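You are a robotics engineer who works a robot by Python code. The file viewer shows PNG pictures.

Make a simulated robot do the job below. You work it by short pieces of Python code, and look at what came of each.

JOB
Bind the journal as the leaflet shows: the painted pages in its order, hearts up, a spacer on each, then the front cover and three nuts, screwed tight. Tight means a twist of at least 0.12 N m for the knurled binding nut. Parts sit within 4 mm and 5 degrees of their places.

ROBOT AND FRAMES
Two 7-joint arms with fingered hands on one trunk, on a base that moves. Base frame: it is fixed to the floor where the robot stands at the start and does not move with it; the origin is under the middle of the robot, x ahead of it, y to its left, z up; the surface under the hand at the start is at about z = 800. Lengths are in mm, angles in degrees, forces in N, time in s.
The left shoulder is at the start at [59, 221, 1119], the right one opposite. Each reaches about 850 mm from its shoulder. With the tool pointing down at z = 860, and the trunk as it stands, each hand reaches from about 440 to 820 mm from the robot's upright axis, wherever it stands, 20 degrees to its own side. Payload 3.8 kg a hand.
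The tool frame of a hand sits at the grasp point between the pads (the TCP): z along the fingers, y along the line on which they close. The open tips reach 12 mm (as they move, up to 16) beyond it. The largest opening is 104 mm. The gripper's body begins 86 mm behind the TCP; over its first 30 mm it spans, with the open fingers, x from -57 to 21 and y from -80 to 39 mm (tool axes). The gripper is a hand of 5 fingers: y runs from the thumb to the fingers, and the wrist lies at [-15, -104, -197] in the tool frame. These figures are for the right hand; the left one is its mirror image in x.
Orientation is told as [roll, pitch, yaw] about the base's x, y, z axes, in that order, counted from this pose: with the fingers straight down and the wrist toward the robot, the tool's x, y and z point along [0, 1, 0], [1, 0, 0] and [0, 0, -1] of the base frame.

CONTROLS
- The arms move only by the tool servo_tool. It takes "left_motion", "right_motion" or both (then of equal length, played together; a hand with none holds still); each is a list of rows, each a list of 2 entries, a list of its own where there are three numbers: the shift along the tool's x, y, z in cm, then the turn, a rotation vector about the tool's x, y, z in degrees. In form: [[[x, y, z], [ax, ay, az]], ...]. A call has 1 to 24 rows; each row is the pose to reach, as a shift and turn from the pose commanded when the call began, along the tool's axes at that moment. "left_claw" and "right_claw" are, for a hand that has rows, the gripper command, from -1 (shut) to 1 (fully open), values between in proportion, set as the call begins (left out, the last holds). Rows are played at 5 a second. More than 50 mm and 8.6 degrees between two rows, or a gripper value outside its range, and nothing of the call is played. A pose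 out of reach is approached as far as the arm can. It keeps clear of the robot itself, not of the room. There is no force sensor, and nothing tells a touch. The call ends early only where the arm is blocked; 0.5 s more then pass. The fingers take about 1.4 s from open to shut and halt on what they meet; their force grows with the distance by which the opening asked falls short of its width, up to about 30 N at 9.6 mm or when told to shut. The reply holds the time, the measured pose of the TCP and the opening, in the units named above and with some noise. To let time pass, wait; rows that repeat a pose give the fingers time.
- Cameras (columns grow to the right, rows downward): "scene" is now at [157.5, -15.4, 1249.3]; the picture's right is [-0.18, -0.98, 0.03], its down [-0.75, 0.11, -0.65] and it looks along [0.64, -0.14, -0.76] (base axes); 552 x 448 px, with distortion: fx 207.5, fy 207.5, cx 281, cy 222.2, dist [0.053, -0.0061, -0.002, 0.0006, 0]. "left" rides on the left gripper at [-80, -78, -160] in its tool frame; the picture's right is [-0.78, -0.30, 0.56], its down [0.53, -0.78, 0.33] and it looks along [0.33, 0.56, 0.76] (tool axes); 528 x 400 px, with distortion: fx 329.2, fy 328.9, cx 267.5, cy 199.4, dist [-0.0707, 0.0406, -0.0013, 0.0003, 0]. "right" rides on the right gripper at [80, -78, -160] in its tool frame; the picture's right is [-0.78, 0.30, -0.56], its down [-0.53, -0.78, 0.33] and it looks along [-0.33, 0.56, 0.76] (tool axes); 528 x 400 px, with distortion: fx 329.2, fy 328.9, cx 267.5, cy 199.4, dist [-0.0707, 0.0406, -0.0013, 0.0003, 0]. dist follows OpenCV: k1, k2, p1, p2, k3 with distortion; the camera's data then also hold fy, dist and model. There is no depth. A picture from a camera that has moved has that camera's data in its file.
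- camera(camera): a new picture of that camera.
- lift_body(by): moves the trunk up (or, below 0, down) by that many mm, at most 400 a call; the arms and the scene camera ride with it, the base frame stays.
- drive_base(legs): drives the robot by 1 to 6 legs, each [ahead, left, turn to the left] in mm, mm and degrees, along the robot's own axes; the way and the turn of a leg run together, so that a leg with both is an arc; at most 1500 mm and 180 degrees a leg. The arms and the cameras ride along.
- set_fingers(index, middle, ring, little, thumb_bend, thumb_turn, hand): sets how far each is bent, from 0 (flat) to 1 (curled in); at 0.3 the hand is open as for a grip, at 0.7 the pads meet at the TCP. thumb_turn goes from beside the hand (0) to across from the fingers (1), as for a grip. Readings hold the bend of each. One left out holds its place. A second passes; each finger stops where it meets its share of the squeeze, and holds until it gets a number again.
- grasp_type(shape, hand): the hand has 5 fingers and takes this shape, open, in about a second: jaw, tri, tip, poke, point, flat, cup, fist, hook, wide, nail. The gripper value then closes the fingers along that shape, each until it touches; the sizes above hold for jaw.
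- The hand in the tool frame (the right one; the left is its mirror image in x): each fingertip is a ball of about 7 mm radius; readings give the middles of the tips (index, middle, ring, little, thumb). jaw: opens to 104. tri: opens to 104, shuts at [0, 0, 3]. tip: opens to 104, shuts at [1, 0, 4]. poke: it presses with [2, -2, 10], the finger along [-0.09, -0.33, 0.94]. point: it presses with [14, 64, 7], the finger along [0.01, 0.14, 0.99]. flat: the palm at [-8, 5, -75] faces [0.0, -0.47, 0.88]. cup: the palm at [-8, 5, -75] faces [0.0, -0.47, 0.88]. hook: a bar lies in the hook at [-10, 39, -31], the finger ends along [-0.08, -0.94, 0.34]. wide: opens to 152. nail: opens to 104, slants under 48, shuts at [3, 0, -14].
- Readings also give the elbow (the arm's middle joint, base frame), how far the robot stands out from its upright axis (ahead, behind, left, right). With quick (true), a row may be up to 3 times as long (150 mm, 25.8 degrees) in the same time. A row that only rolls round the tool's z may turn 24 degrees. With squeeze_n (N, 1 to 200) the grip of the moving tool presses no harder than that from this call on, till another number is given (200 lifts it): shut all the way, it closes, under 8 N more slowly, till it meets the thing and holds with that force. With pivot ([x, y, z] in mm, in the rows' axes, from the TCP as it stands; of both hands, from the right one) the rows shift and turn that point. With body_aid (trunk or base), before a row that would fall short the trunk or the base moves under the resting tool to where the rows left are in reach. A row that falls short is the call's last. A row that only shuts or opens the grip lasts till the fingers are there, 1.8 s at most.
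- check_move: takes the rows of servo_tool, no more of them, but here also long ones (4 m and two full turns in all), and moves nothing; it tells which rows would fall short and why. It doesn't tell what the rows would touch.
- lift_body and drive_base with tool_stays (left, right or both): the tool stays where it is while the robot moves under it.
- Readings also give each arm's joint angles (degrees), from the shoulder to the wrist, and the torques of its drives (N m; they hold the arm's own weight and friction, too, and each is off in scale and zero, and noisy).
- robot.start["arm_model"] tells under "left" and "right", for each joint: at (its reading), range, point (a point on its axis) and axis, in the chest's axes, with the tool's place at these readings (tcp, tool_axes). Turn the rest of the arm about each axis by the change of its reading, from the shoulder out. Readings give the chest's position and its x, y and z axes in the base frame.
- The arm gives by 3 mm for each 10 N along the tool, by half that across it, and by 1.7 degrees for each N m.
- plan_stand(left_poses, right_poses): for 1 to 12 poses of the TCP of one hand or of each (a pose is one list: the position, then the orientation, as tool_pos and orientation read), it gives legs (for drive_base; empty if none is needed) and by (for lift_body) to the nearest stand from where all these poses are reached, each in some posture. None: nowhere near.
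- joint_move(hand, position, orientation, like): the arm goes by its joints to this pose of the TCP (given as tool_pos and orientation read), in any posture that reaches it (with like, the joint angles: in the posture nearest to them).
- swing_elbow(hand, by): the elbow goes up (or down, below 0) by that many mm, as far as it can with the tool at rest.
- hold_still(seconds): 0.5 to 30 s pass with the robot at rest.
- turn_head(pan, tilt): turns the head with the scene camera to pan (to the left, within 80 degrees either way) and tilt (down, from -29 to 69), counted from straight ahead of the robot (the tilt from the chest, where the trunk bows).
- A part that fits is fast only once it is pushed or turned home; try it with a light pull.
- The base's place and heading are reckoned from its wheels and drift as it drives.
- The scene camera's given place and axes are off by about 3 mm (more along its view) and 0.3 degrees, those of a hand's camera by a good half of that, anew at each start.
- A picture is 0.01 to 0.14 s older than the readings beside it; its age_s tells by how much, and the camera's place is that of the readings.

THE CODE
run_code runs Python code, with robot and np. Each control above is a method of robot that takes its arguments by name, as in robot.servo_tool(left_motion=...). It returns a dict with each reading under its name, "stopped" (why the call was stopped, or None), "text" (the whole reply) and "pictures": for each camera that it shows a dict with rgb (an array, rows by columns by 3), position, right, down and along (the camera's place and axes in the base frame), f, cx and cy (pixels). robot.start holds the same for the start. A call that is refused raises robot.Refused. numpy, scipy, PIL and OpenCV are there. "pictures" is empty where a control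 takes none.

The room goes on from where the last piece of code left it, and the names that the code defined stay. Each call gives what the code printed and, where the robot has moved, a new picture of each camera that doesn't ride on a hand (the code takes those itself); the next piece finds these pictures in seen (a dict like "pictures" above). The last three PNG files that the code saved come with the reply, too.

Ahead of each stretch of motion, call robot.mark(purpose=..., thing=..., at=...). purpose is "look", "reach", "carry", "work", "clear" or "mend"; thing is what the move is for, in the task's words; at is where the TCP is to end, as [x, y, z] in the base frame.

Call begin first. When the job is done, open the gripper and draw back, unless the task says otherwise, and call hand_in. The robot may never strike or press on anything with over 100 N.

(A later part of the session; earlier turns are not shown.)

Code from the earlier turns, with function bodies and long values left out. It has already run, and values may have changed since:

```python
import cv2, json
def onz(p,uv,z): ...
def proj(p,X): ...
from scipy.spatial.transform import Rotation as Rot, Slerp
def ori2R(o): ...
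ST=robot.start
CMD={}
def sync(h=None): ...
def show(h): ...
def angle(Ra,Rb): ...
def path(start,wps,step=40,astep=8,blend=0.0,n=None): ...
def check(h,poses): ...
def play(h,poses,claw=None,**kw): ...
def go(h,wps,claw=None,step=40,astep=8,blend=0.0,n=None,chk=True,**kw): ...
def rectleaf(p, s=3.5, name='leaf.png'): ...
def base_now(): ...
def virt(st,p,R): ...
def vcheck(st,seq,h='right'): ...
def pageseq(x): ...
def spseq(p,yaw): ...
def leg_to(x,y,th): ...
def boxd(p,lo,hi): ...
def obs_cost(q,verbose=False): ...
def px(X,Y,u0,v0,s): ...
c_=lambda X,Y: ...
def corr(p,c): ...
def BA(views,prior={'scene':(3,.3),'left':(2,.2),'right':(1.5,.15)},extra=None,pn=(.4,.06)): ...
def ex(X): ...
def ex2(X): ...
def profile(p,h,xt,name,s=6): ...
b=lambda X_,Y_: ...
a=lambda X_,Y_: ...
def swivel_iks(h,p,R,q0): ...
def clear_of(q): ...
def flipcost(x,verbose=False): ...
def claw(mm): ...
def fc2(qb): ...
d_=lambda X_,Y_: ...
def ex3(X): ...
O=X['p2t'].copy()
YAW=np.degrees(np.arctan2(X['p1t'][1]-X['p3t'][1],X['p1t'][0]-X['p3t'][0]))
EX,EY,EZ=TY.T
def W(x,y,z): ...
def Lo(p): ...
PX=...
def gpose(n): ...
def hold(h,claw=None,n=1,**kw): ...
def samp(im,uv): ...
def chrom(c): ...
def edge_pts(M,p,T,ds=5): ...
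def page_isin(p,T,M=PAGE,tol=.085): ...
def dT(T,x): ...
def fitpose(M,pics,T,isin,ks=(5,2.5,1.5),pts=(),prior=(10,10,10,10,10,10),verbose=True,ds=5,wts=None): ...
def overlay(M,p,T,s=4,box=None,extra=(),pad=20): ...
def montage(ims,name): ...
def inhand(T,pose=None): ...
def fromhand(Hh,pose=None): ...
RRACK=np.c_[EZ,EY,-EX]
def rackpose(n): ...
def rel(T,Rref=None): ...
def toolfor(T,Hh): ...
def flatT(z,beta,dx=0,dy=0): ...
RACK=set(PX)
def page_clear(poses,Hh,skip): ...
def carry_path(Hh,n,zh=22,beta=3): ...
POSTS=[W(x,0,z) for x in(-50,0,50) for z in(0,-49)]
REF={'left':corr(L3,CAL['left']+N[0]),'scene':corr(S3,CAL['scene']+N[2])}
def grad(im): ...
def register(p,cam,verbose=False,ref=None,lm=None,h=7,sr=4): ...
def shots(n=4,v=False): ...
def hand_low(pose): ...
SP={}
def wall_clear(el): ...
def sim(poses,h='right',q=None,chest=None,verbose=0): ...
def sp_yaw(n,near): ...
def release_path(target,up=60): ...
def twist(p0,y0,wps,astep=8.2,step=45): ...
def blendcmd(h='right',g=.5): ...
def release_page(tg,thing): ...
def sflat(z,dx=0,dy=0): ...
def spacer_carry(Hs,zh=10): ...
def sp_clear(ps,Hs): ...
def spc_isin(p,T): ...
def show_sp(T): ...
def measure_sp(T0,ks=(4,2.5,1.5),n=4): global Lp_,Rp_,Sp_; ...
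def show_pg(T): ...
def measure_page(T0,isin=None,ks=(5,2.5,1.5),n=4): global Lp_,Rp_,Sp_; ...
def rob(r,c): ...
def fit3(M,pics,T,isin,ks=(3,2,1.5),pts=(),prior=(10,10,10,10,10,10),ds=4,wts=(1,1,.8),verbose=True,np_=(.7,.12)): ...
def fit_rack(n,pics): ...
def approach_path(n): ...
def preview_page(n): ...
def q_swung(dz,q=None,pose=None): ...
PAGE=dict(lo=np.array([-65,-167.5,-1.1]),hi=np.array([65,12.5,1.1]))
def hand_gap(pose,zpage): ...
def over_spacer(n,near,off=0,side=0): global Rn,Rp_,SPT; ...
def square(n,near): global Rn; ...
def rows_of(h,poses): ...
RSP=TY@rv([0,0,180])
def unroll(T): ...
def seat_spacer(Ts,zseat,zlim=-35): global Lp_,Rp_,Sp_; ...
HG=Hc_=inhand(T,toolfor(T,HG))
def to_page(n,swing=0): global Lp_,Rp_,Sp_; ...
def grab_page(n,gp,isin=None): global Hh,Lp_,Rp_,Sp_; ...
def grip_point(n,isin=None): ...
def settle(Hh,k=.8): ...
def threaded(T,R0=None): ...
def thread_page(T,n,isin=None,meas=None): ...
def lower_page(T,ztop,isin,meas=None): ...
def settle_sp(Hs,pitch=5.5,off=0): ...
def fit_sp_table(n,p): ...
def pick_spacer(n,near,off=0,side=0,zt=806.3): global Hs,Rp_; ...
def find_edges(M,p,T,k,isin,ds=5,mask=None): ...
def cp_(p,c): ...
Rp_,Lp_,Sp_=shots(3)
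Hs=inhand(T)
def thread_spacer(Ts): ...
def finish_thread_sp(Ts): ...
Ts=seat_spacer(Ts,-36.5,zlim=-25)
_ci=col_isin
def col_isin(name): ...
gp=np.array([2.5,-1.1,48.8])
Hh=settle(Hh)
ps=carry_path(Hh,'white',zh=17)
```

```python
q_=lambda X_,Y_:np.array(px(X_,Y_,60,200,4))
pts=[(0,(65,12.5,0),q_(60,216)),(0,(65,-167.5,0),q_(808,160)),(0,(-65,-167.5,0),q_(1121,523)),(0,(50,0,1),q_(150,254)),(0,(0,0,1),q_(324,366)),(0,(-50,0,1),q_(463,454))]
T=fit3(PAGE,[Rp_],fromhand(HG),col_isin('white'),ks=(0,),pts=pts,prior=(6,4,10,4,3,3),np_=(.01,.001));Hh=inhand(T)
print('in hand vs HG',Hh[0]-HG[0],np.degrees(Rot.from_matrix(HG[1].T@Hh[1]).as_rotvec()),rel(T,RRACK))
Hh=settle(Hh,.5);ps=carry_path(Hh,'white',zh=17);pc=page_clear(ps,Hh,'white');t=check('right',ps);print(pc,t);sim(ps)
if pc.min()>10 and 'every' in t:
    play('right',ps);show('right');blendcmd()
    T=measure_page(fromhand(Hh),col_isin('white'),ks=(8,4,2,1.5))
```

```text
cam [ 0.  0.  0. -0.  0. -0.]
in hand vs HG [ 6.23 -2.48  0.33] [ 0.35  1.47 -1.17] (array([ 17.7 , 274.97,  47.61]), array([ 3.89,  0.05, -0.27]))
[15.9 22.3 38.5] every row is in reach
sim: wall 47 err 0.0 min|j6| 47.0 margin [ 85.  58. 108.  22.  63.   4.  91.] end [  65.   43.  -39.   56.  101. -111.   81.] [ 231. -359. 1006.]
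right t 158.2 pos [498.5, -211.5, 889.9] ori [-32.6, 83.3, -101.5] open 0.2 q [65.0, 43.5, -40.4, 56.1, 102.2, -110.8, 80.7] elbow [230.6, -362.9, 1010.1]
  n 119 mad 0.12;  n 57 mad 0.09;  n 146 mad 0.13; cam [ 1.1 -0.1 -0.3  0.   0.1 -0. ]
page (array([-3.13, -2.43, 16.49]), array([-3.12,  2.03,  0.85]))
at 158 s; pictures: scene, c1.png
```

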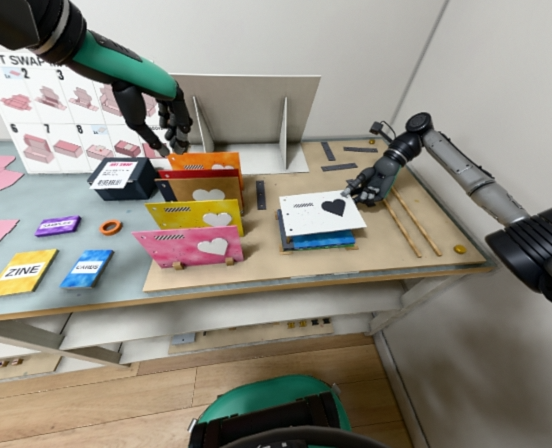

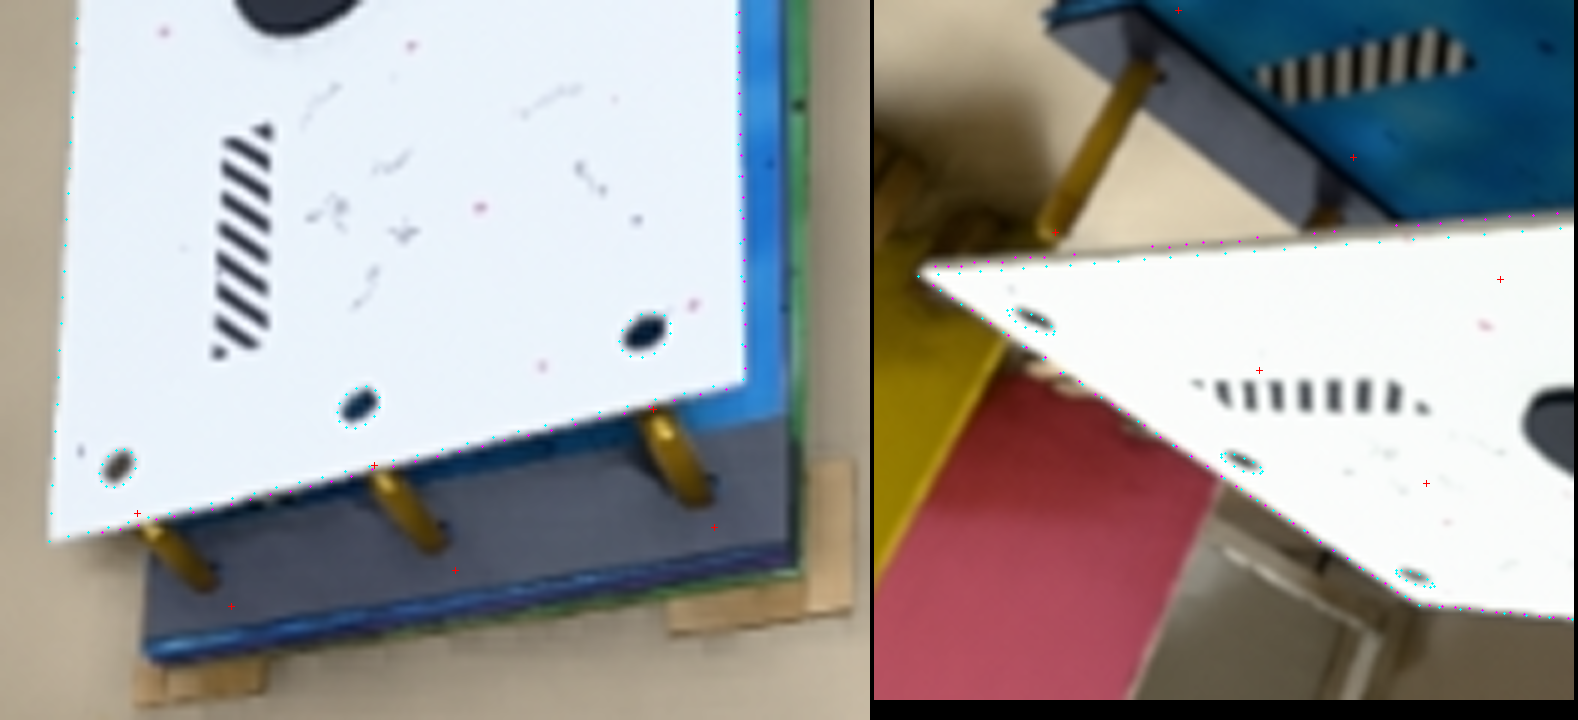

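```python
def white_isin(p,T):
    return lambda pr:pr.sum(1)>610
def hole_pts(p,T,i,z=1.1,r=6.5):
    out=[];im=p['rgb'].astype(float)
    for hx in(-50,0,50):
        th=np.linspace(0,2*np.pi,24)[:-1];ring=proj(p,T[0]+np.c_[hx+r*np.cos(th),r*np.sin(th),th*0+z]@T[1].T);ref=np.median(samp(im,ring),0)
        m=np.zeros(im.shape[:2],np.uint8);cv2.fillPoly(m,[np.round(ring).astype(np.int32)],1);v,u=np.nonzero(m)
        d=np.linalg.norm(im[v,u]-ref,axis=1);w=np.clip((d-.25*d.max())/(.35*d.max()),0,1);out.append((i,(hx,0,z),np.array([(w*u).sum(),(w*v).sum()])/w.sum()))
    return out
PAGEW=dict(lo=PAGE['lo']-[.35,.35,0],hi=PAGE['hi']+[.35,.35,0])
def meas_white(T0,ks=(5,2.5,1.5),new=True):
    global Rp_,Lp_,Sp_
    if new: Rp_,Lp_,Sp_=shots(4)
    T=fit3(PAGEW,[Rp_,Lp_,Sp_],T0,white_isin,ks=ks,wts=(.4,1,1));print('edges',rel(T))
    if rel(T)[0][2]>4:
        hp=hole_pts(Lp_,T,1);print('hole resid',[(proj(Lp_,T[0]+T[1]@np.array(h[1]))-h[2]).round(2) for h in hp])
        T=fit3(PAGEW,[Rp_,Lp_,Sp_],T,white_isin,ks=(1.5,),wts=(.3,.5,.7),pts=hp*3);print('page',rel(T))
    show_pg(T);return T
T=meas_white(T,new=False)
T,ok=thread_page(T,'white',meas=meas_white);print(ok)
```

```text
n 105 mad 0.35;  n 100 mad 0.12;  n 142 mad 0.11; cam [ 0.3 -0.6  0.   0.   0.1  0.1]
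edges (array([-2.79, -2.85, 16.28]), array([-2.9 ,  2.25,  0.77]))
hole resid [array([-0.49,  0.04]), array([-0.47, -0.02]), array([-0.3 ,  0.08])]
  n 89 mad 0.28;  n 100 mad 0.18;  n 142 mad 0.08; cam [ 0.3 -0.2  0.1  0.   0.1  0. ]
page (array([-3.3 , -2.64, 16.52]), array([-3.  ,  2.12,  0.86]))
  n 124 mad 0.37;  n 105 mad 0.12;  n 141 mad 0.09; cam [ 0.1 -0.3 -0.3 -0.   0.   0.1]
edges (array([0.67, 0.07, 3.28]), array([-3.45, -0.01,  0.  ]))
right t 160.7 pos [500.9, -209.3, 870.1] ori [-13.8, 83.3, -83.6] open 0.2 q [62.6, 43.6, -40.0, 56.9, 101.3, -107.4, 78.6] elbow [221.8, -361.8, 1001.3]
  n 120 mad 0.6;  n 106 mad 0.14;  n 139 mad 0.08; cam [-0.3 -0.9 -0.5 -0.  -0.1  0.1]
edges (array([ 0.14, -0.38, -5.73]), array([-3.76,  0.99, -0.01]))
True
at 161 s; pictures: scene, c1.png
```

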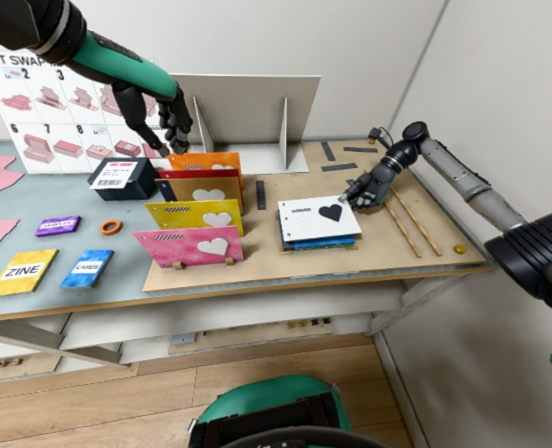

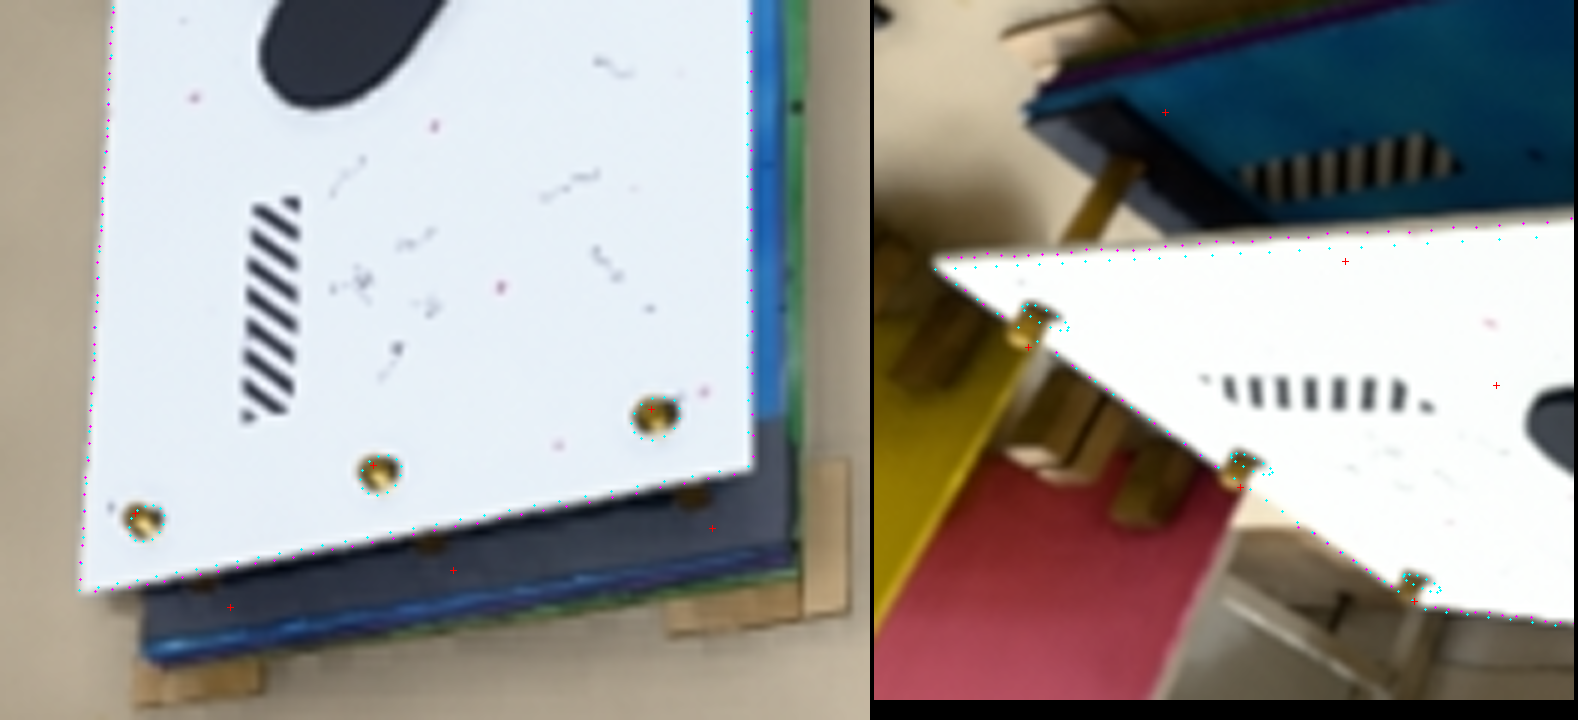

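```python
T=lower_page(T,-34.8,None,meas=meas_white)
y_=sp_yaw('E',-90);tg=(np.r_[SP['E'][0][:2],868],ori2R([0,0,y_]))
ps=release_path(tg);ps2=ps+[(tg[0]-EZ*62,tg[1]),tg]+twist(tg[0],y_,[(W(0,0,10),YAW+90)])+[(W(0,0,-35),ori2R([0,0,YAW+90]))]
t=check('right',ps2);print(t);sim(ps2)
if 'every' in t and rel(T)[0][2]<-27:
    release_page(tg,'the white page');RACK.discard('white')
    over_spacer('E',-90)
```

```text
beta 9.0 every row is in reach
right t 162.0 pos [499.8, -207.9, 860.6] ori [-15.6, 78.4, -85.5] open 0.2 q [62.7, 44.2, -41.5, 60.0, 98.1, -106.1, 81.0] elbow [223.0, -363.7, 1000.2]
  n 90 mad 0.34;  n 106 mad 0.09;  n 138 mad 0.08; cam [-0.2 -0.1 -0.3 -0.1 -0.   0.1]
edges (array([ -0.15,  -0.24, -29.78]), array([-8.48,  0.31,  0.23]))
every row is in reach
sim: wall 45 err 0.0 min|j6| 56.0 margin [89. 65. 77. 30. 64.  6. 64.] end [ 73.  49. -70.  99.  98. -64. -45.] [ 226. -375. 1028.]
right t 165.5 pos [580.3, -316.9, 867.2] ori [-0.4, 0.0, -81.6] open 11.2 q [80.2, 43.4, -68.6, 77.5, 39.0, -106.4, 105.0] elbow [255.3, -355.4, 1049.6]
  n 61 mad 0.23; cam [-0.  0.  0. -0. -0. -0.]
[ 579.93 -318.97  813.2 ]
right t 169.3 pos [576.8, -318.6, 816.7] ori [0.1, 0.0, -82.0] open 34.8 q [76.4, 43.4, -71.0, 76.0, 38.2, -100.9, 108.5] elbow [248.3, -353.5, 1034.5]
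  n 43 mad 0.12; cam [-0.  0.  0. -0. -0. -0.]
in tool [ 3.2  -0.07  3.58] [2.2, 24.4, -14.2] [1.1, -25.0, -14.5]
at 169 s; pictures: scene, c1.png, c2.png
```

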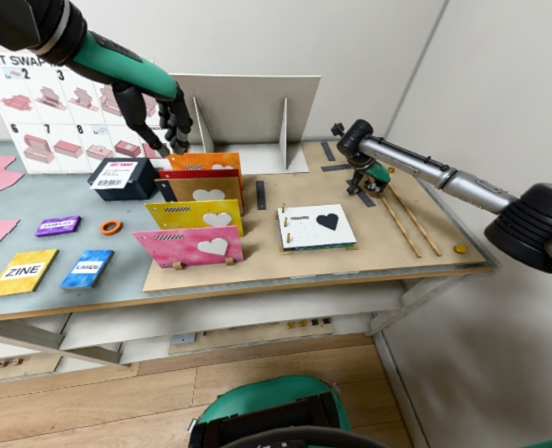

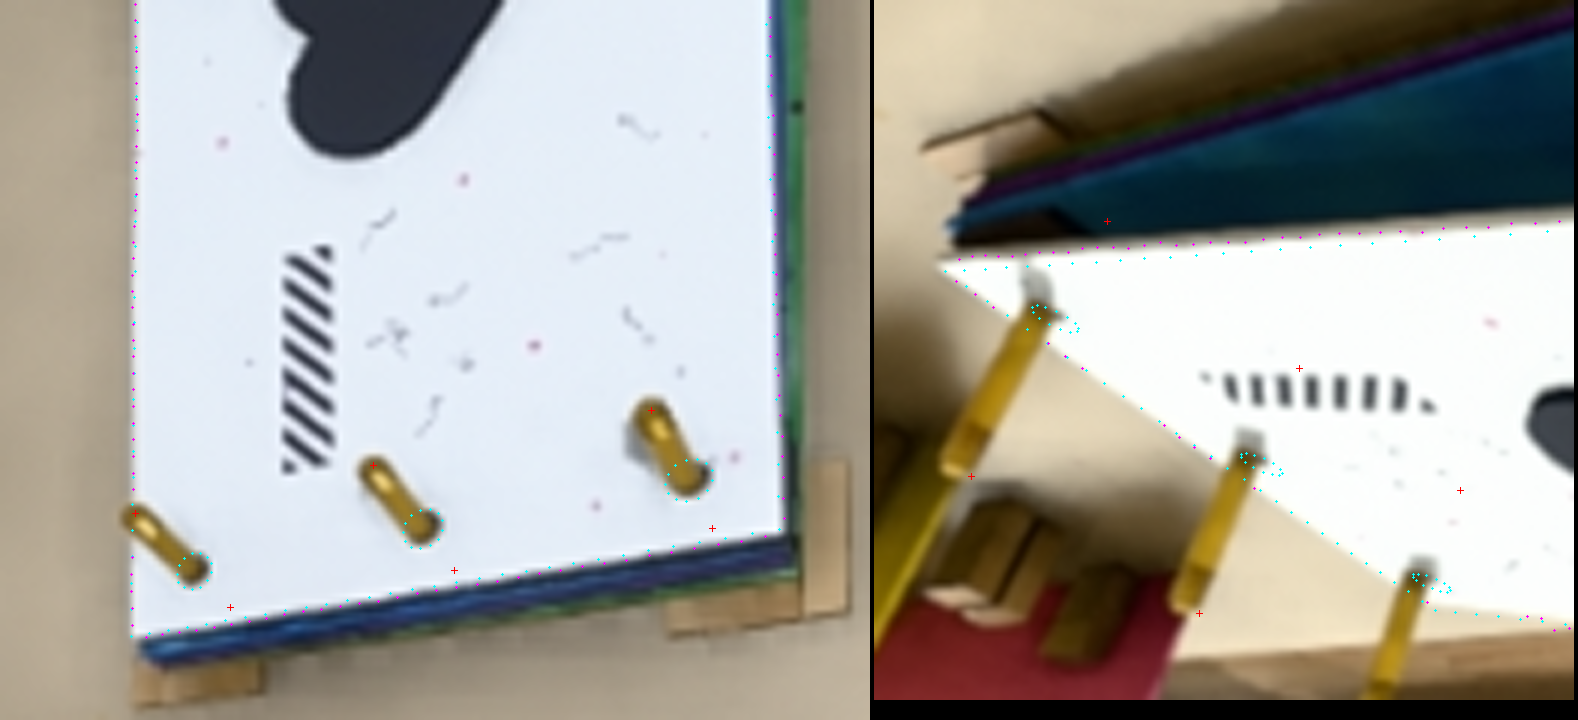

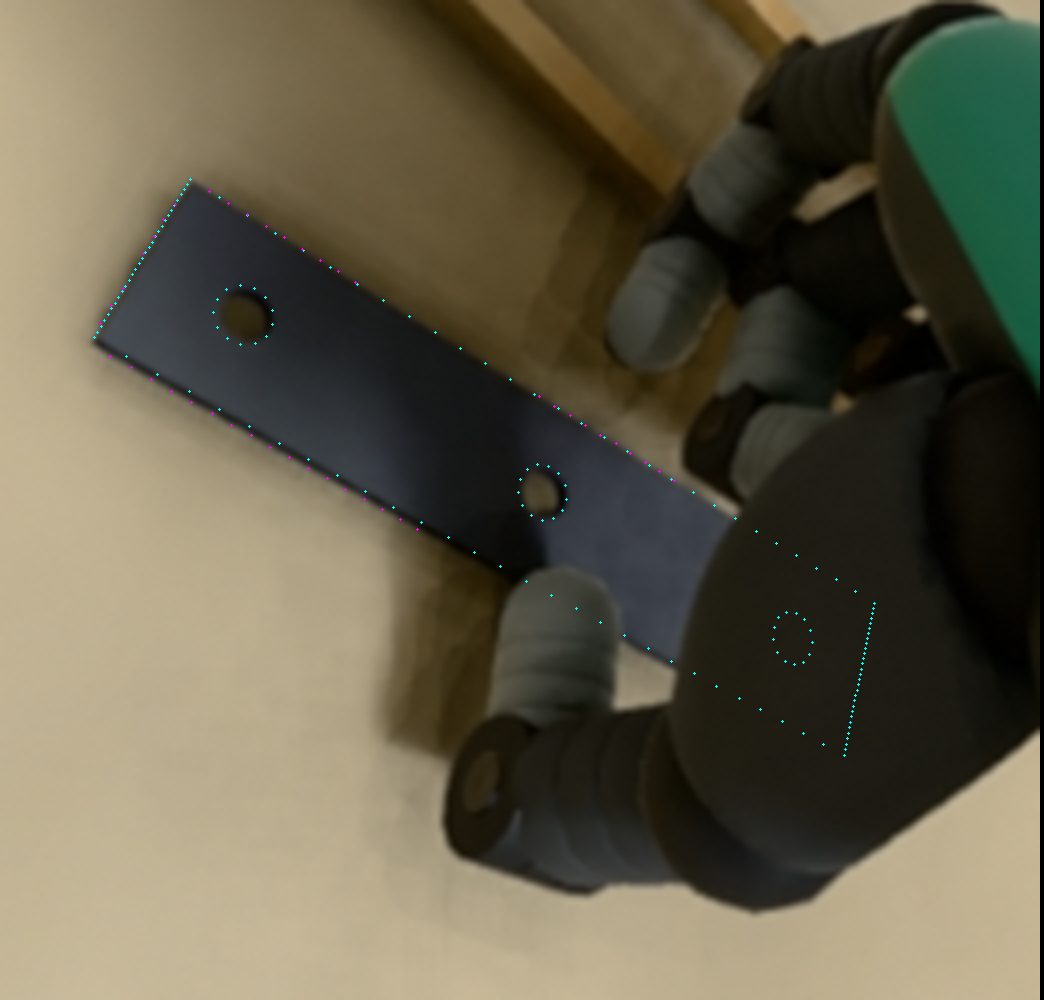

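```python
def place_spacer(zh=13):
    ps=spacer_carry(Hs,zh=zh);t=check('right',ps);print(len(ps),sp_clear(ps,Hs),t);sim(ps)
    if 'every' not in t: return None,False
    play('right',ps);show('right');blendcmd()
    if ST['right_opening']<15: print('lost');return None,False
    Ts=measure_sp(fromhand(Hs),ks=(8,4,2,1.5));l,a_=rel(Ts,RSP)
    if max(abs(l[0]),abs(l[1]))>6 or abs(a_[1])>9 or abs(a_[2])>5: print('odd');return Ts,False
    return thread_spacer(Ts)
ok=pick_spacer('E',-90,off=2,zt=805.5)
if ok: Ts,ok=place_spacer();print(ok)
```

```text
zc 805.15
[ 582.  -319.4  807.9] [10.51, 3.53, 7.33, 1.9, -0.29, -0.12, 0.16]
open 22.0 [ 581.1 -319.3  806.6] [2.6, 16.5, -14.0] [3.7, -20.2, -15.3]
right t 171.9 pos [580.7, -319.0, 828.8] ori [0.1, 0.1, -82.0] open 21.2 q [77.2, 42.9, -70.1, 75.7, 38.1, -102.1, 107.4] elbow [251.9, -352.0, 1038.9]
  n 35 mad 0.07; cam [-0.  0. -0. -0. -0.  0.]
held [-1.22  1.03 -6.06] [ 0.12  2.18 -0.28]
22 13.0 every row is in reach
sim: wall 43 err 0.0 min|j6| 56.0 margin [91. 69. 77. 29. 62. 14. 68.] end [ 77.  49. -69.  99. 102. -69. -43.] [ 232. -375. 1045.]
right t 176.7 pos [465.7, -54.3, 871.7] ori [2.1, -0.3, 86.1] open 20.6 q [77.4, 48.8, -69.3, 98.9, 102.4, -68.5, -43.6] elbow [233.6, -372.4, 1044.7]
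  n 49 mad 0.1;  n 52 mad 0.08;  n 61 mad 0.18; cam [ 0.2 -0.1  0.1  0.   0.  -0. ]
spacer (array([ 1.07, -2.54, 12.34]), array([-0.18,  5.13,  1.24]))
  n 49 mad 0.06;  n 53 mad 0.09;  n 63 mad 0.23; cam [-0.9 -0.3 -0.2  0.  -0.1 -0. ]
spacer (array([-0.57, -0.15,  4.59]), array([ 0.02, -0.01,  0.11]))
  n 49 mad 0.11;  n 56 mad 0.2;  n 57 mad 0.37; cam [-1.4  0.6 -1.  -0.  -0.1  0. ]
spacer (array([-0.43,  0.39, -1.67]), array([4.7 , 0.39, 0.12]))
True
at 179 s; pictures: scene, c2.png, c1.png
```

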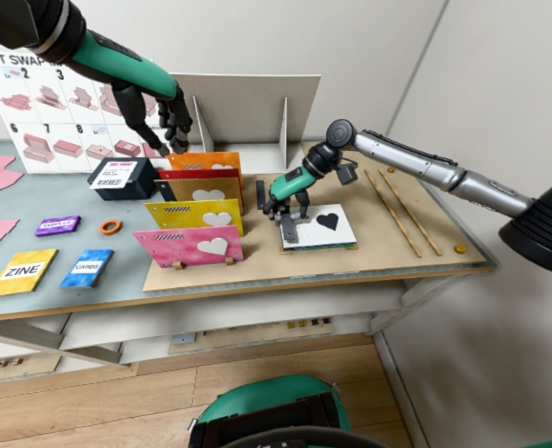

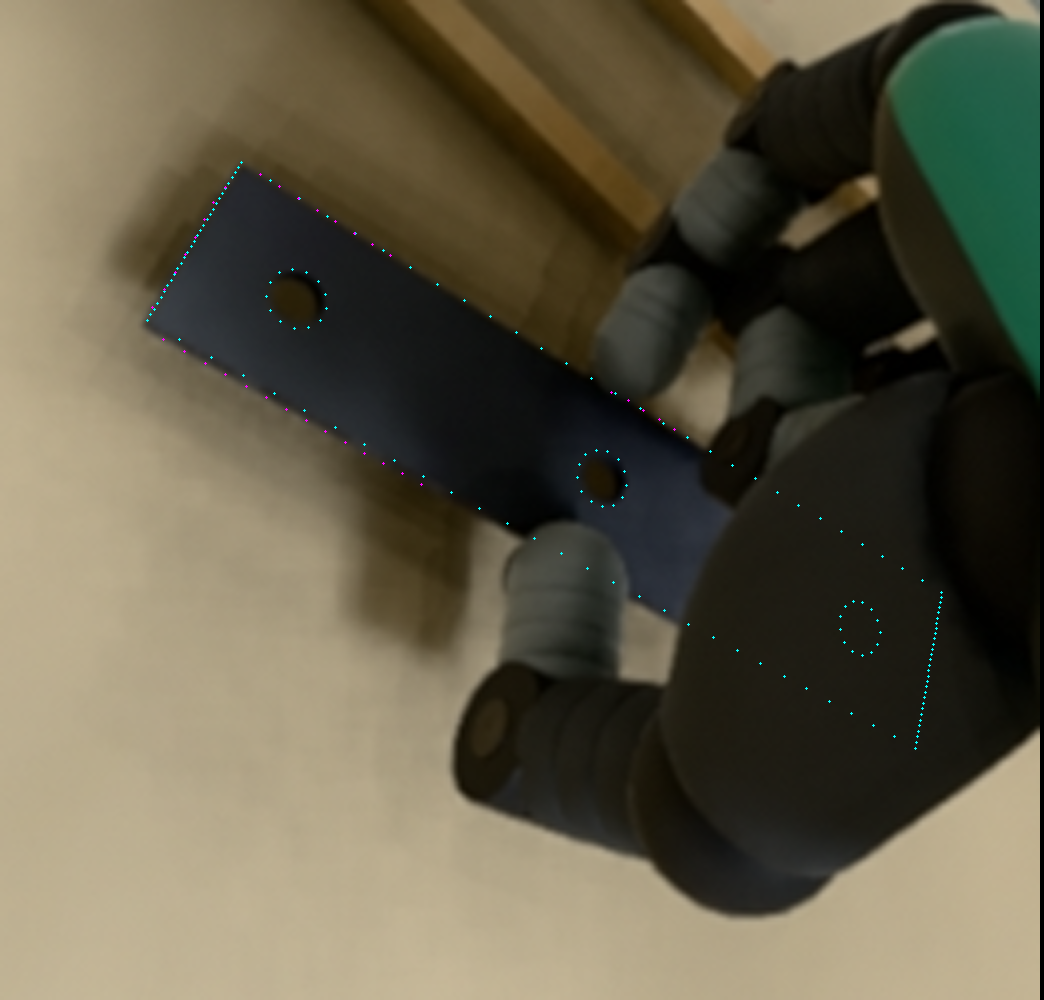

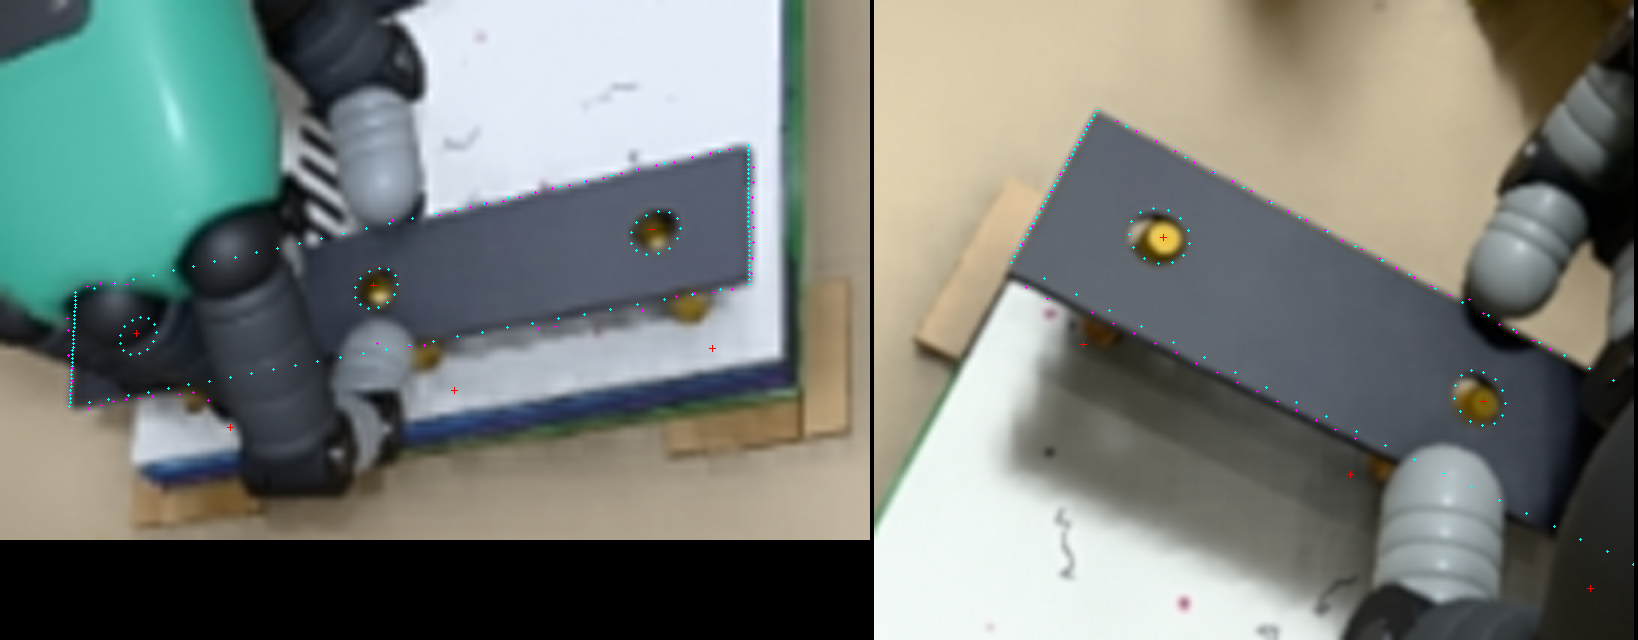

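```python
Ts=seat_spacer(Ts,-31)
c=fit_rack('pink',[Rp_,Lp_,Sp_]);PX['pink']=c[0]
ps=preview_page('pink')
for dz in(-60,-80,-100,-120): print(dz);sim(ps,q=q_swung(dz))
```

```text
cmd/meas [ -1.37   1.19 -34.95] [ -0.7    0.78 -34.51]
right t 182.2 pos [464.9, -48.9, 894.7] ori [7.3, -0.2, 84.9] open 35.2 q [79.7, 46.6, -68.3, 95.5, 106.0, -73.5, -40.3] elbow [243.4, -368.1, 1052.0]
  n 52 mad 0.2;  n 80 mad 0.21;  n 74 mad 0.48; cam [ 0.5 -1.   1.   0.1  0.1 -0. ]
seated (array([ -1.19,   0.88, -29.49]), array([-0.17,  0.74,  0.55]))
  n 62 mad 0.15;  n 114 mad 0.09;  n 140 mad 0.15; cam [ 0.2  0.6  0.2 -0.1  0.1  0. ]
pink grip point [-80.45 122.3   57.12] [ 0.02  0.16 -0.01]
15 17 [21.9 63.1 83.6] right hand would fall short: row 9 (row 9: joint 4 at its end (1 is at the shoulder); short by 72.0 mm and 0.0 degrees; another posture of the arm reaches the last pose; with body_aid the robot looks for a place from which the rows are in reach)
sim: wall 21 err 0.0 min|j6| 18.0 margin [92. 72. 76.  3. 51. 45. 55.] end [ 44.  57. -56. 140.  21. -39. 116.] [ 148. -403.  977.]
sim: wall -4 err 87.8 min|j6| 4.0 margin [17.  0. 76.  0. 51. 41.  0.] end [-49. 147. -17.  81.  45.  74. 172.] [ 253. -340. 1219.]
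-60
sim: wall -3 err 6.1 min|j6| 27.0 margin [  0.  11. 103.   0.   0.  27.  85.] end [-66. 136.  42.  58. 164. -88.  62.] [ 254. -365. 1150.]
-80
sim: wall 18 err 5.7 min|j6| 46.0 margin [ 55.  51. 107.   0.  58.   4.  88.] end [  65.   44.  -40.   57.  103. -111.   83.] [ 231. -361. 1008.]
-100
sim: wall 73 err 5.3 min|j6| 55.0 margin [ 64.  39. 112.   0.  65.   2.  87.] end [  63.   42.  -35.   57.   99. -113.   83.] [ 231. -355. 1000.]
-120
sim: wall 113 err 4.8 min|j6| 63.0 margin [ 64.  25. 114.   0.  67.   1.  87.] end [  62.   41.  -33.   57.   97. -114.   83.] [ 232. -352.  996.]
at 182 s; pictures: scene, c1.png
```

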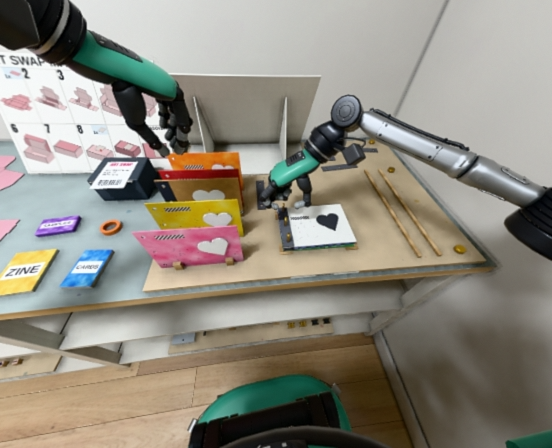

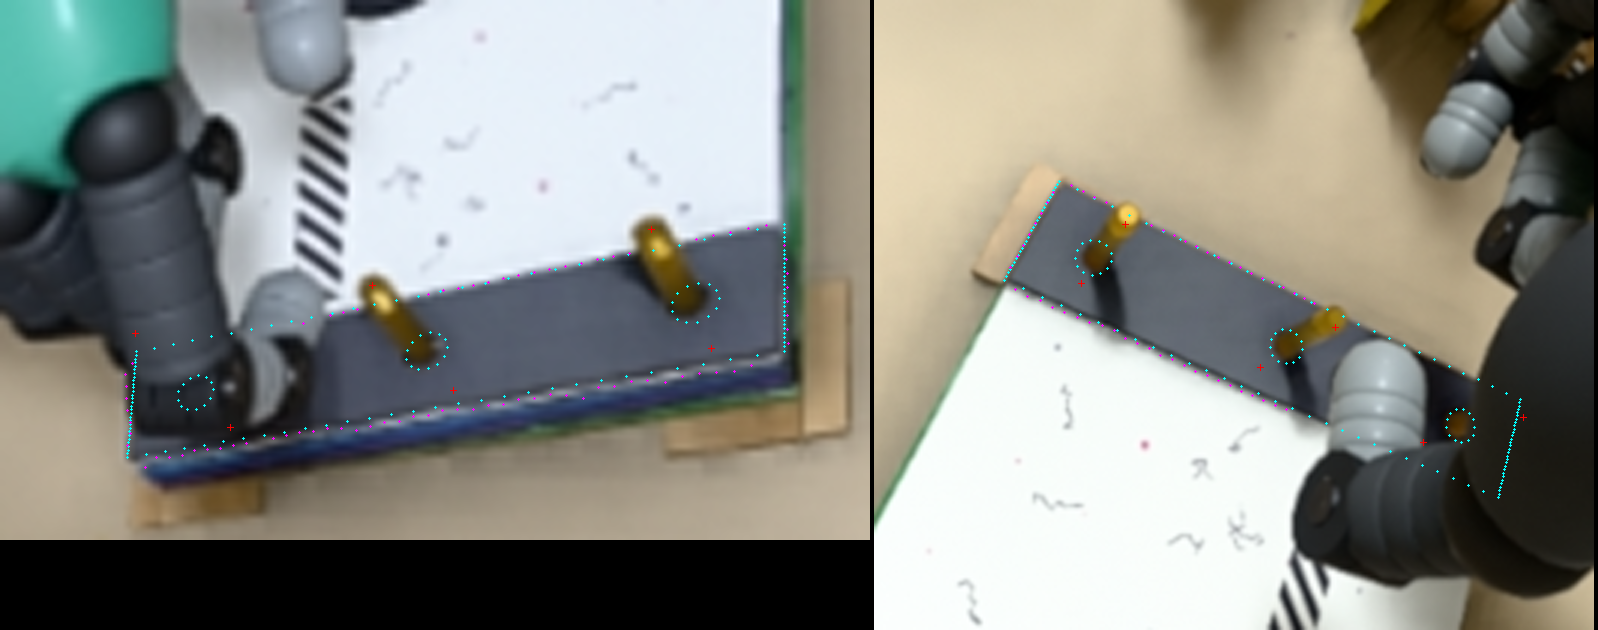

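```python
def carry_path(Hh,n,zh=22,beta=3):
    p0,R_=CMD['right'];l=Lo(p0);end=toolfor(flatT(zh,beta),Hh);le=Lo(end[0])
    sl=Slerp([0,1],Rot.from_matrix([R_,end[1]]));dx={'pink':45,'yellow':40}.get(n,0)
    wps=[(W(l[0]+dx*.7,l[1]-90,124),R_),(W(l[0]+dx,l[1]-190,126),R_),(W((l[0]+dx)*.35+le[0]*.65,-128,112),sl(.6).as_matrix()),end]
    return path(CMD['right'],wps,step=45,astep=7.8,blend=.9)
ps=preview_page('pink')
for dz in(-80,-95,-110): print(dz);sim(ps,q=q_swung(dz))
```

```text
15 17 [13.  32.3 59.9] every row is in reach
sim: wall 21 err 0.0 min|j6| 18.0 margin [92. 72. 76.  3. 51. 45. 55.] end [ 44.  57. -56. 140.  21. -39. 116.] [ 148. -403.  977.]
sim: wall -5 err 0.0 min|j6| 10.0 margin [92. 52. 76.  3. 40. 12. 55.] end [  75.   49.  -62.   57.  117. -103.   80.] [ 230. -376. 1040.]
-80
sim: wall 36 err 0.0 min|j6| 46.0 margin [ 67.  51. 108.   3.  62.   4.  88.] end [  65.   43.  -39.   57.  102. -111.   83.] [ 231. -359. 1005.]
-95
sim: wall 75 err 0.0 min|j6| 53.0 margin [ 69.  43. 112.   3.  65.   2.  88.] end [  63.   42.  -35.   57.   99. -113.   83.] [ 231. -355. 1000.]
-110
sim: wall 113 err 0.0 min|j6| 59.0 margin [ 66.  33. 114.   3.  66.   2.  88.] end [  63.   41.  -33.   57.   98. -113.   83.] [ 232. -353.  997.]
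at 182 s; pictures: scene
```

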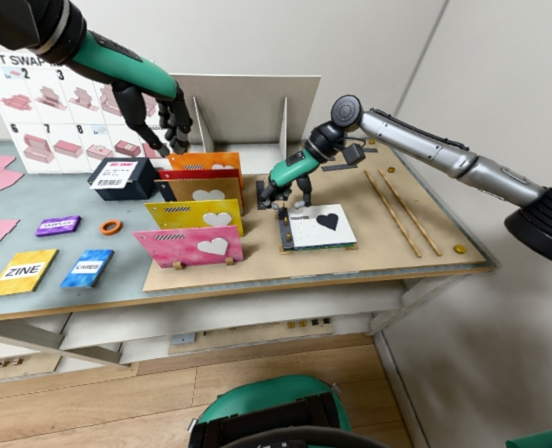

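```python
c=to_page('pink',-88)
gp=grip_point('pink')
if abs(gp[0])<5 and abs(gp[1])<4 and 43<gp[2]<54:
    T=grab_page('pink',gp)
    Hh=settle(Hh,.6);ps=carry_path(Hh,'pink',zh=17);print(page_clear(ps,Hh,'pink'),check('right',ps));sim(ps)
```

```text
sim: wall 98 err 0.0 min|j6| 50.0 margin [ 71.  55. 113.   3.  74.  25. 105.] end [  5.  32. -16. 141.  42. -51.  67.] [  38. -319.  865.]
right t 187.9 pos [393.1, 31.6, 942.4] ori [64.7, 0.2, -4.3] open 12.4 q [4.4, 30.4, -14.9, 141.4, 42.1, -52.6, 66.1] elbow [34.5, -310.7, 858.8]
  n 100 mad 0.18;  n 115 mad 0.09;  n 139 mad 0.18; cam [ 0.7 -0.9 -0.5 -0.1 -0.   0.1]
pink grip point [-80.55 122.47  57.07] [-0.03  0.1   0.03]
  n 102 mad 0.13; cam [-0. -0. -0.  0. -0.  0.]
grip point in tool [ 1.15 -1.17 48.59]
g [-80.46 120.81  58.88] [-79.95 120.1   58.3 ]
[-81.45 121.69  58.59]
[[8.8, 6.1, 4.0], [-12.3, 5.9, 4.1], [-25.1, -7.2, -56.8], [-35.7, -7.8, -63.5], [-0.4, -5.2, 2.7]]
right t 191.0 pos [395.3, 73.0, 956.1] ori [64.6, 0.2, -4.3] open 0.1 q [10.6, 22.5, -23.0, 140.6, 32.1, -59.0, 70.0] elbow [61.5, -274.8, 844.9]
  n 128 mad 0.16; cam [ 0.  0. -0. -0.  0. -0.]
in hand vs HG [4.76 4.45 5.33] [-1.56  2.   -0.49] (array([-85.65, 278.47,  43.87]), array([2.05, 0.55, 0.6 ]))
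[14.  28.6 53.7] every row is in reach
sim: wall 62 err 0.0 min|j6| 58.0 margin [ 71.  51. 111.   3.  64.   3.  90.] end [  63.   42.  -36.   56.  100. -112.   81.] [ 230. -357. 1001.]
at 191 s; pictures: scene, right.png, c2.png
```

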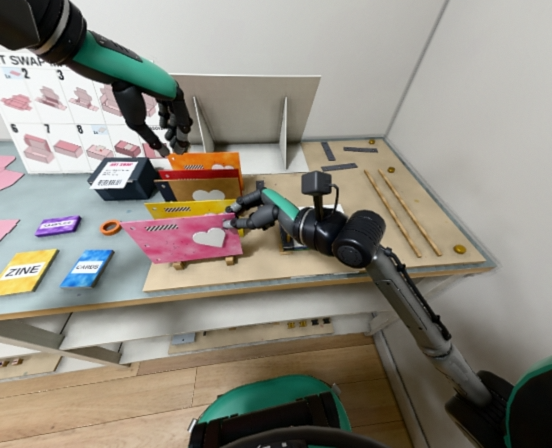

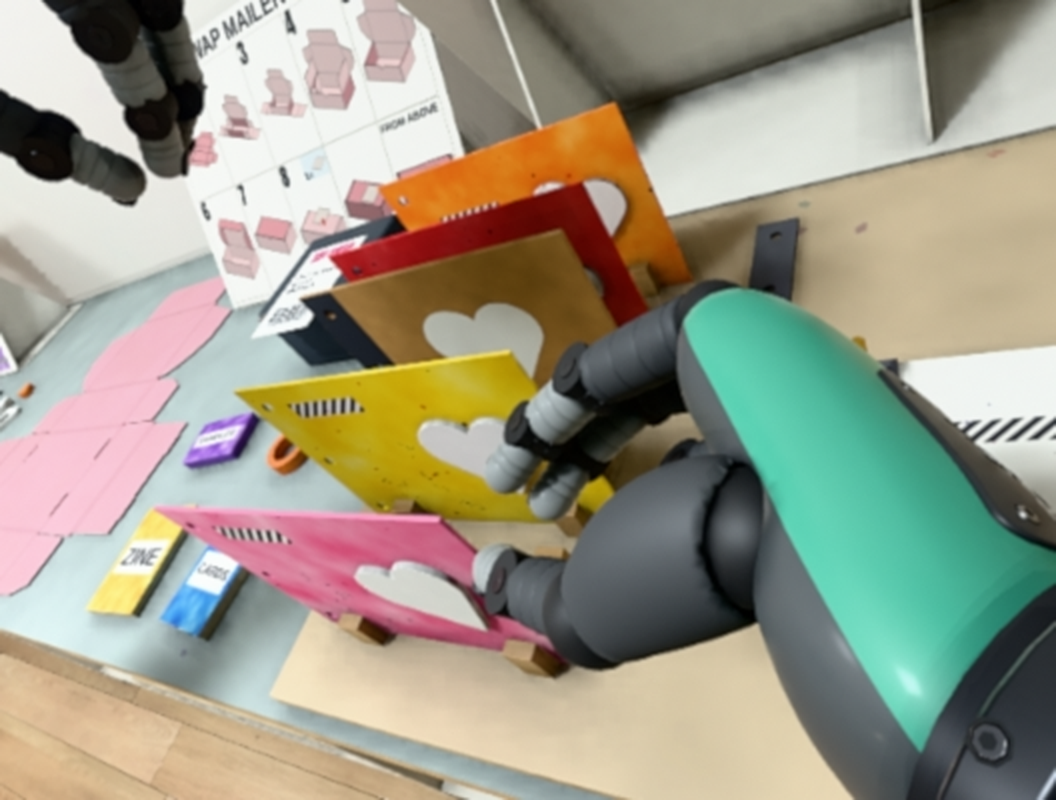

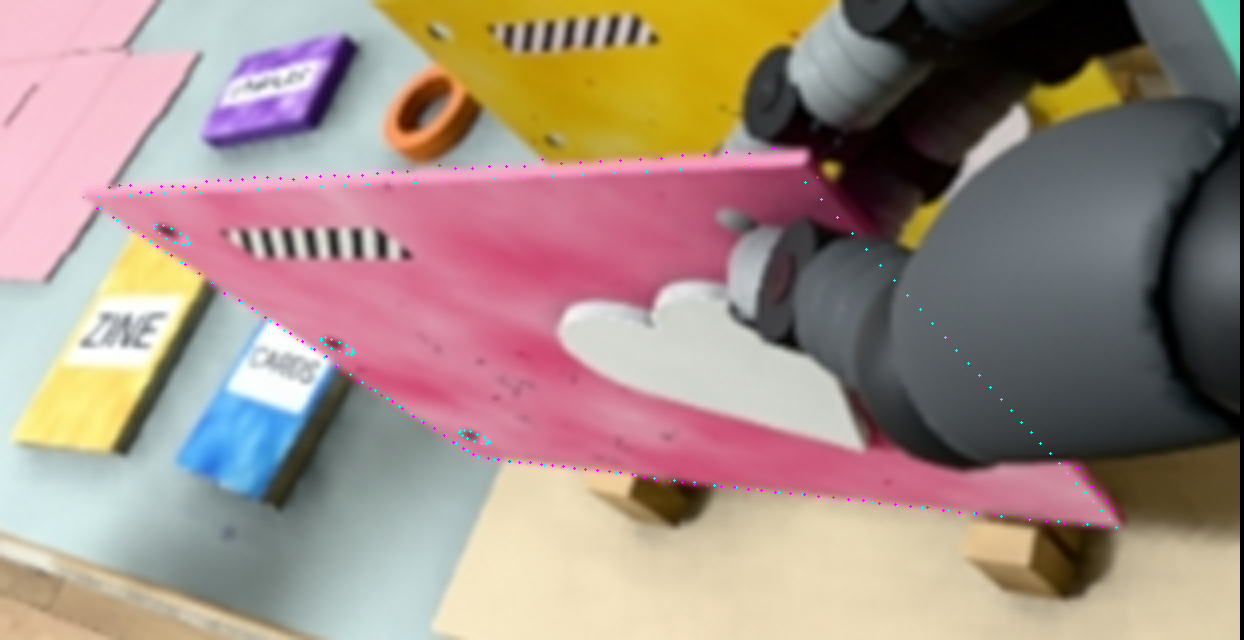

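```python
def place_page(n,ps):
    play('right',ps);show('right');blendcmd()
    T=measure_page(fromhand(Hh),col_isin(n),ks=(9,4,2,1.5));l,a_=rel(T)
    if max(abs(l[0]),abs(l[1]))>9 or l[2]<6: print('odd');return T,False
    return thread_page(T,n)
T,ok=place_page('pink',ps);print(ok)
```

```text
right t 194.9 pos [500.3, -214.7, 892.4] ori [-33.5, 83.8, -103.0] open 0.1 q [64.3, 42.7, -37.9, 55.2, 100.9, -111.7, 80.7] elbow [230.4, -357.1, 1006.8]
  n 100 mad 0.16;  n 98 mad 0.1;  n 147 mad 0.09; cam [ 0.  -0.2  0.   0.   0.1  0. ]
page (array([-0.92, -5.33, 14.15]), array([-5.63,  3.67,  0.72]))
  n 104 mad 0.19;  n 106 mad 0.1;  n 144 mad 0.11; cam [-0.3 -0.  -0.   0.   0.   0.1]
page (array([-0.62, -0.51,  3.53]), array([-3.39, -0.32,  0.25]))
right t 196.7 pos [498.7, -210.8, 869.9] ori [15.2, 85.9, -55.2] open 0.1 q [59.6, 43.2, -36.1, 56.8, 101.6, -106.9, 76.6] elbow [219.4, -362.9, 994.4]
  n 106 mad 0.18;  n 108 mad 0.09;  n 134 mad 0.14; cam [-0.6  0.6 -0.1 -0.   0.   0.1]
page (array([-0.44, -0.08,  1.18]), array([-0.44,  0.28, -0.13]))
False
at 197 s; pictures: scene, c1.png
```

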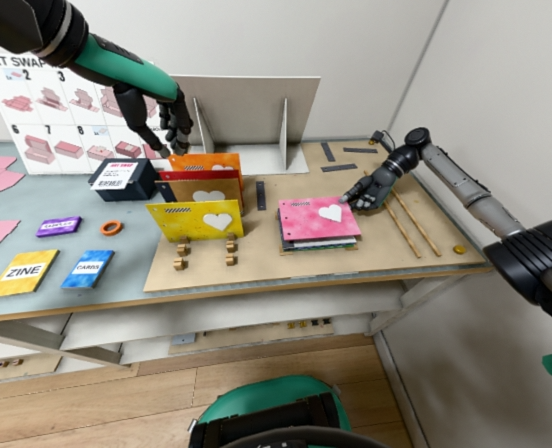

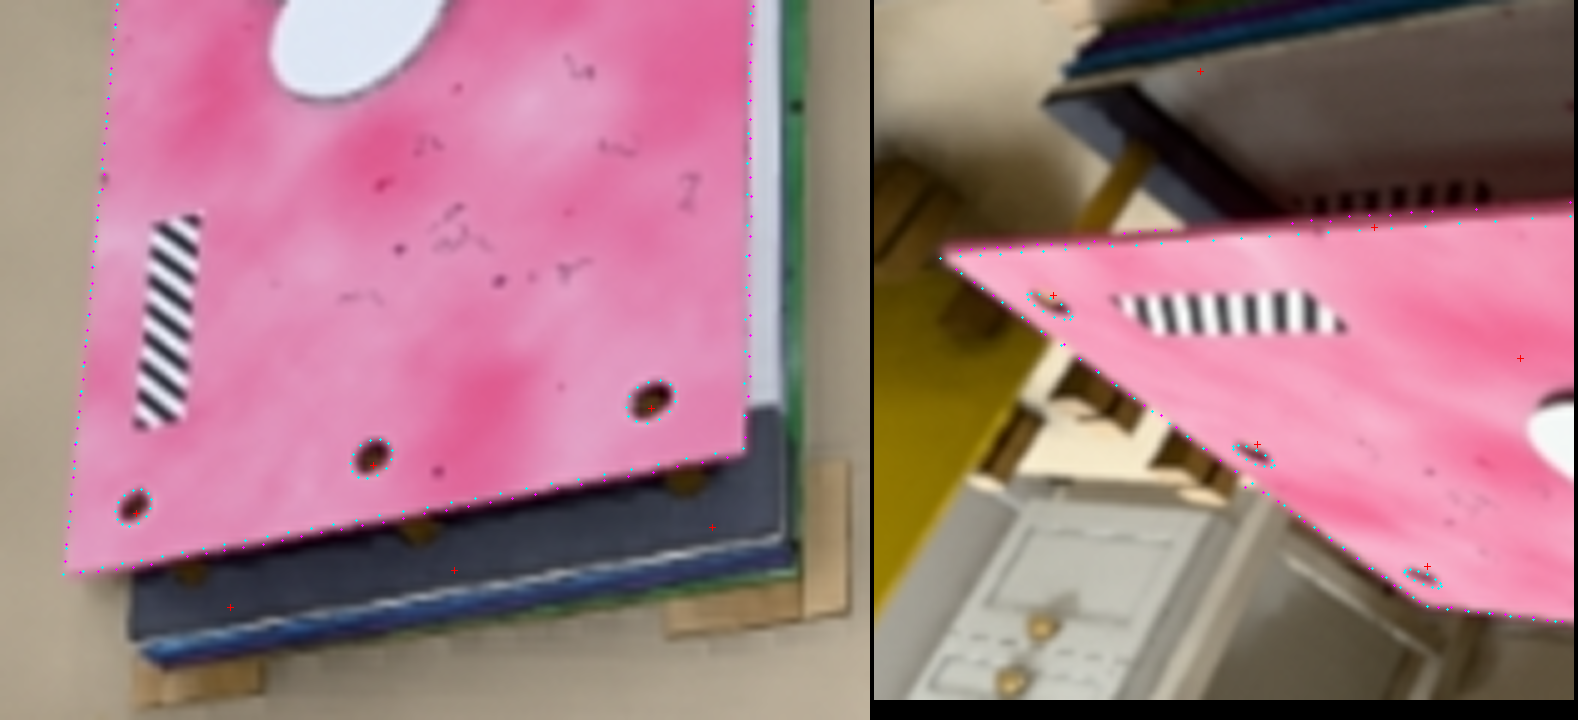

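```python
hp=hole_pts(Lp_,T,1);print('hole resid',[(proj(Lp_,T[0]+T[1]@np.array(h[1]))-h[2]).round(2) for h in hp]);print([Lo(onz(Lp_,h[2],O[2]+2.6)).round(2) for h in hp])
montage([overlay(PAGE,Lp_,T,22,box=(345,102,369,126),extra=POSTS),overlay(PAGE,Lp_,T,22,box=(385,94,409,118),extra=POSTS),overlay(PAGE,Lp_,T,22,box=(431,85,455,109),extra=POSTS)],'c1.png')
L3r=dict(REF['left']);L3r['_e']=None
montage([overlay(PAGE,L3r,flatT(-1.1,0),22,box=b,extra=POSTS) for b in[(345,102,369,126),(385,94,409,118),(431,85,455,109)]],'c2.png')
```

```text
hole resid [array([-0.21,  0.14]), array([-0.24,  0.31]), array([-0.18,  0.09])]
[array([-50.61,  -0.03,   2.6 ]), array([-0.76, -0.23,  2.6 ]), array([49.1 ,  0.06,  2.6 ])]
at 197 s; pictures: c1.png, c2.png
```

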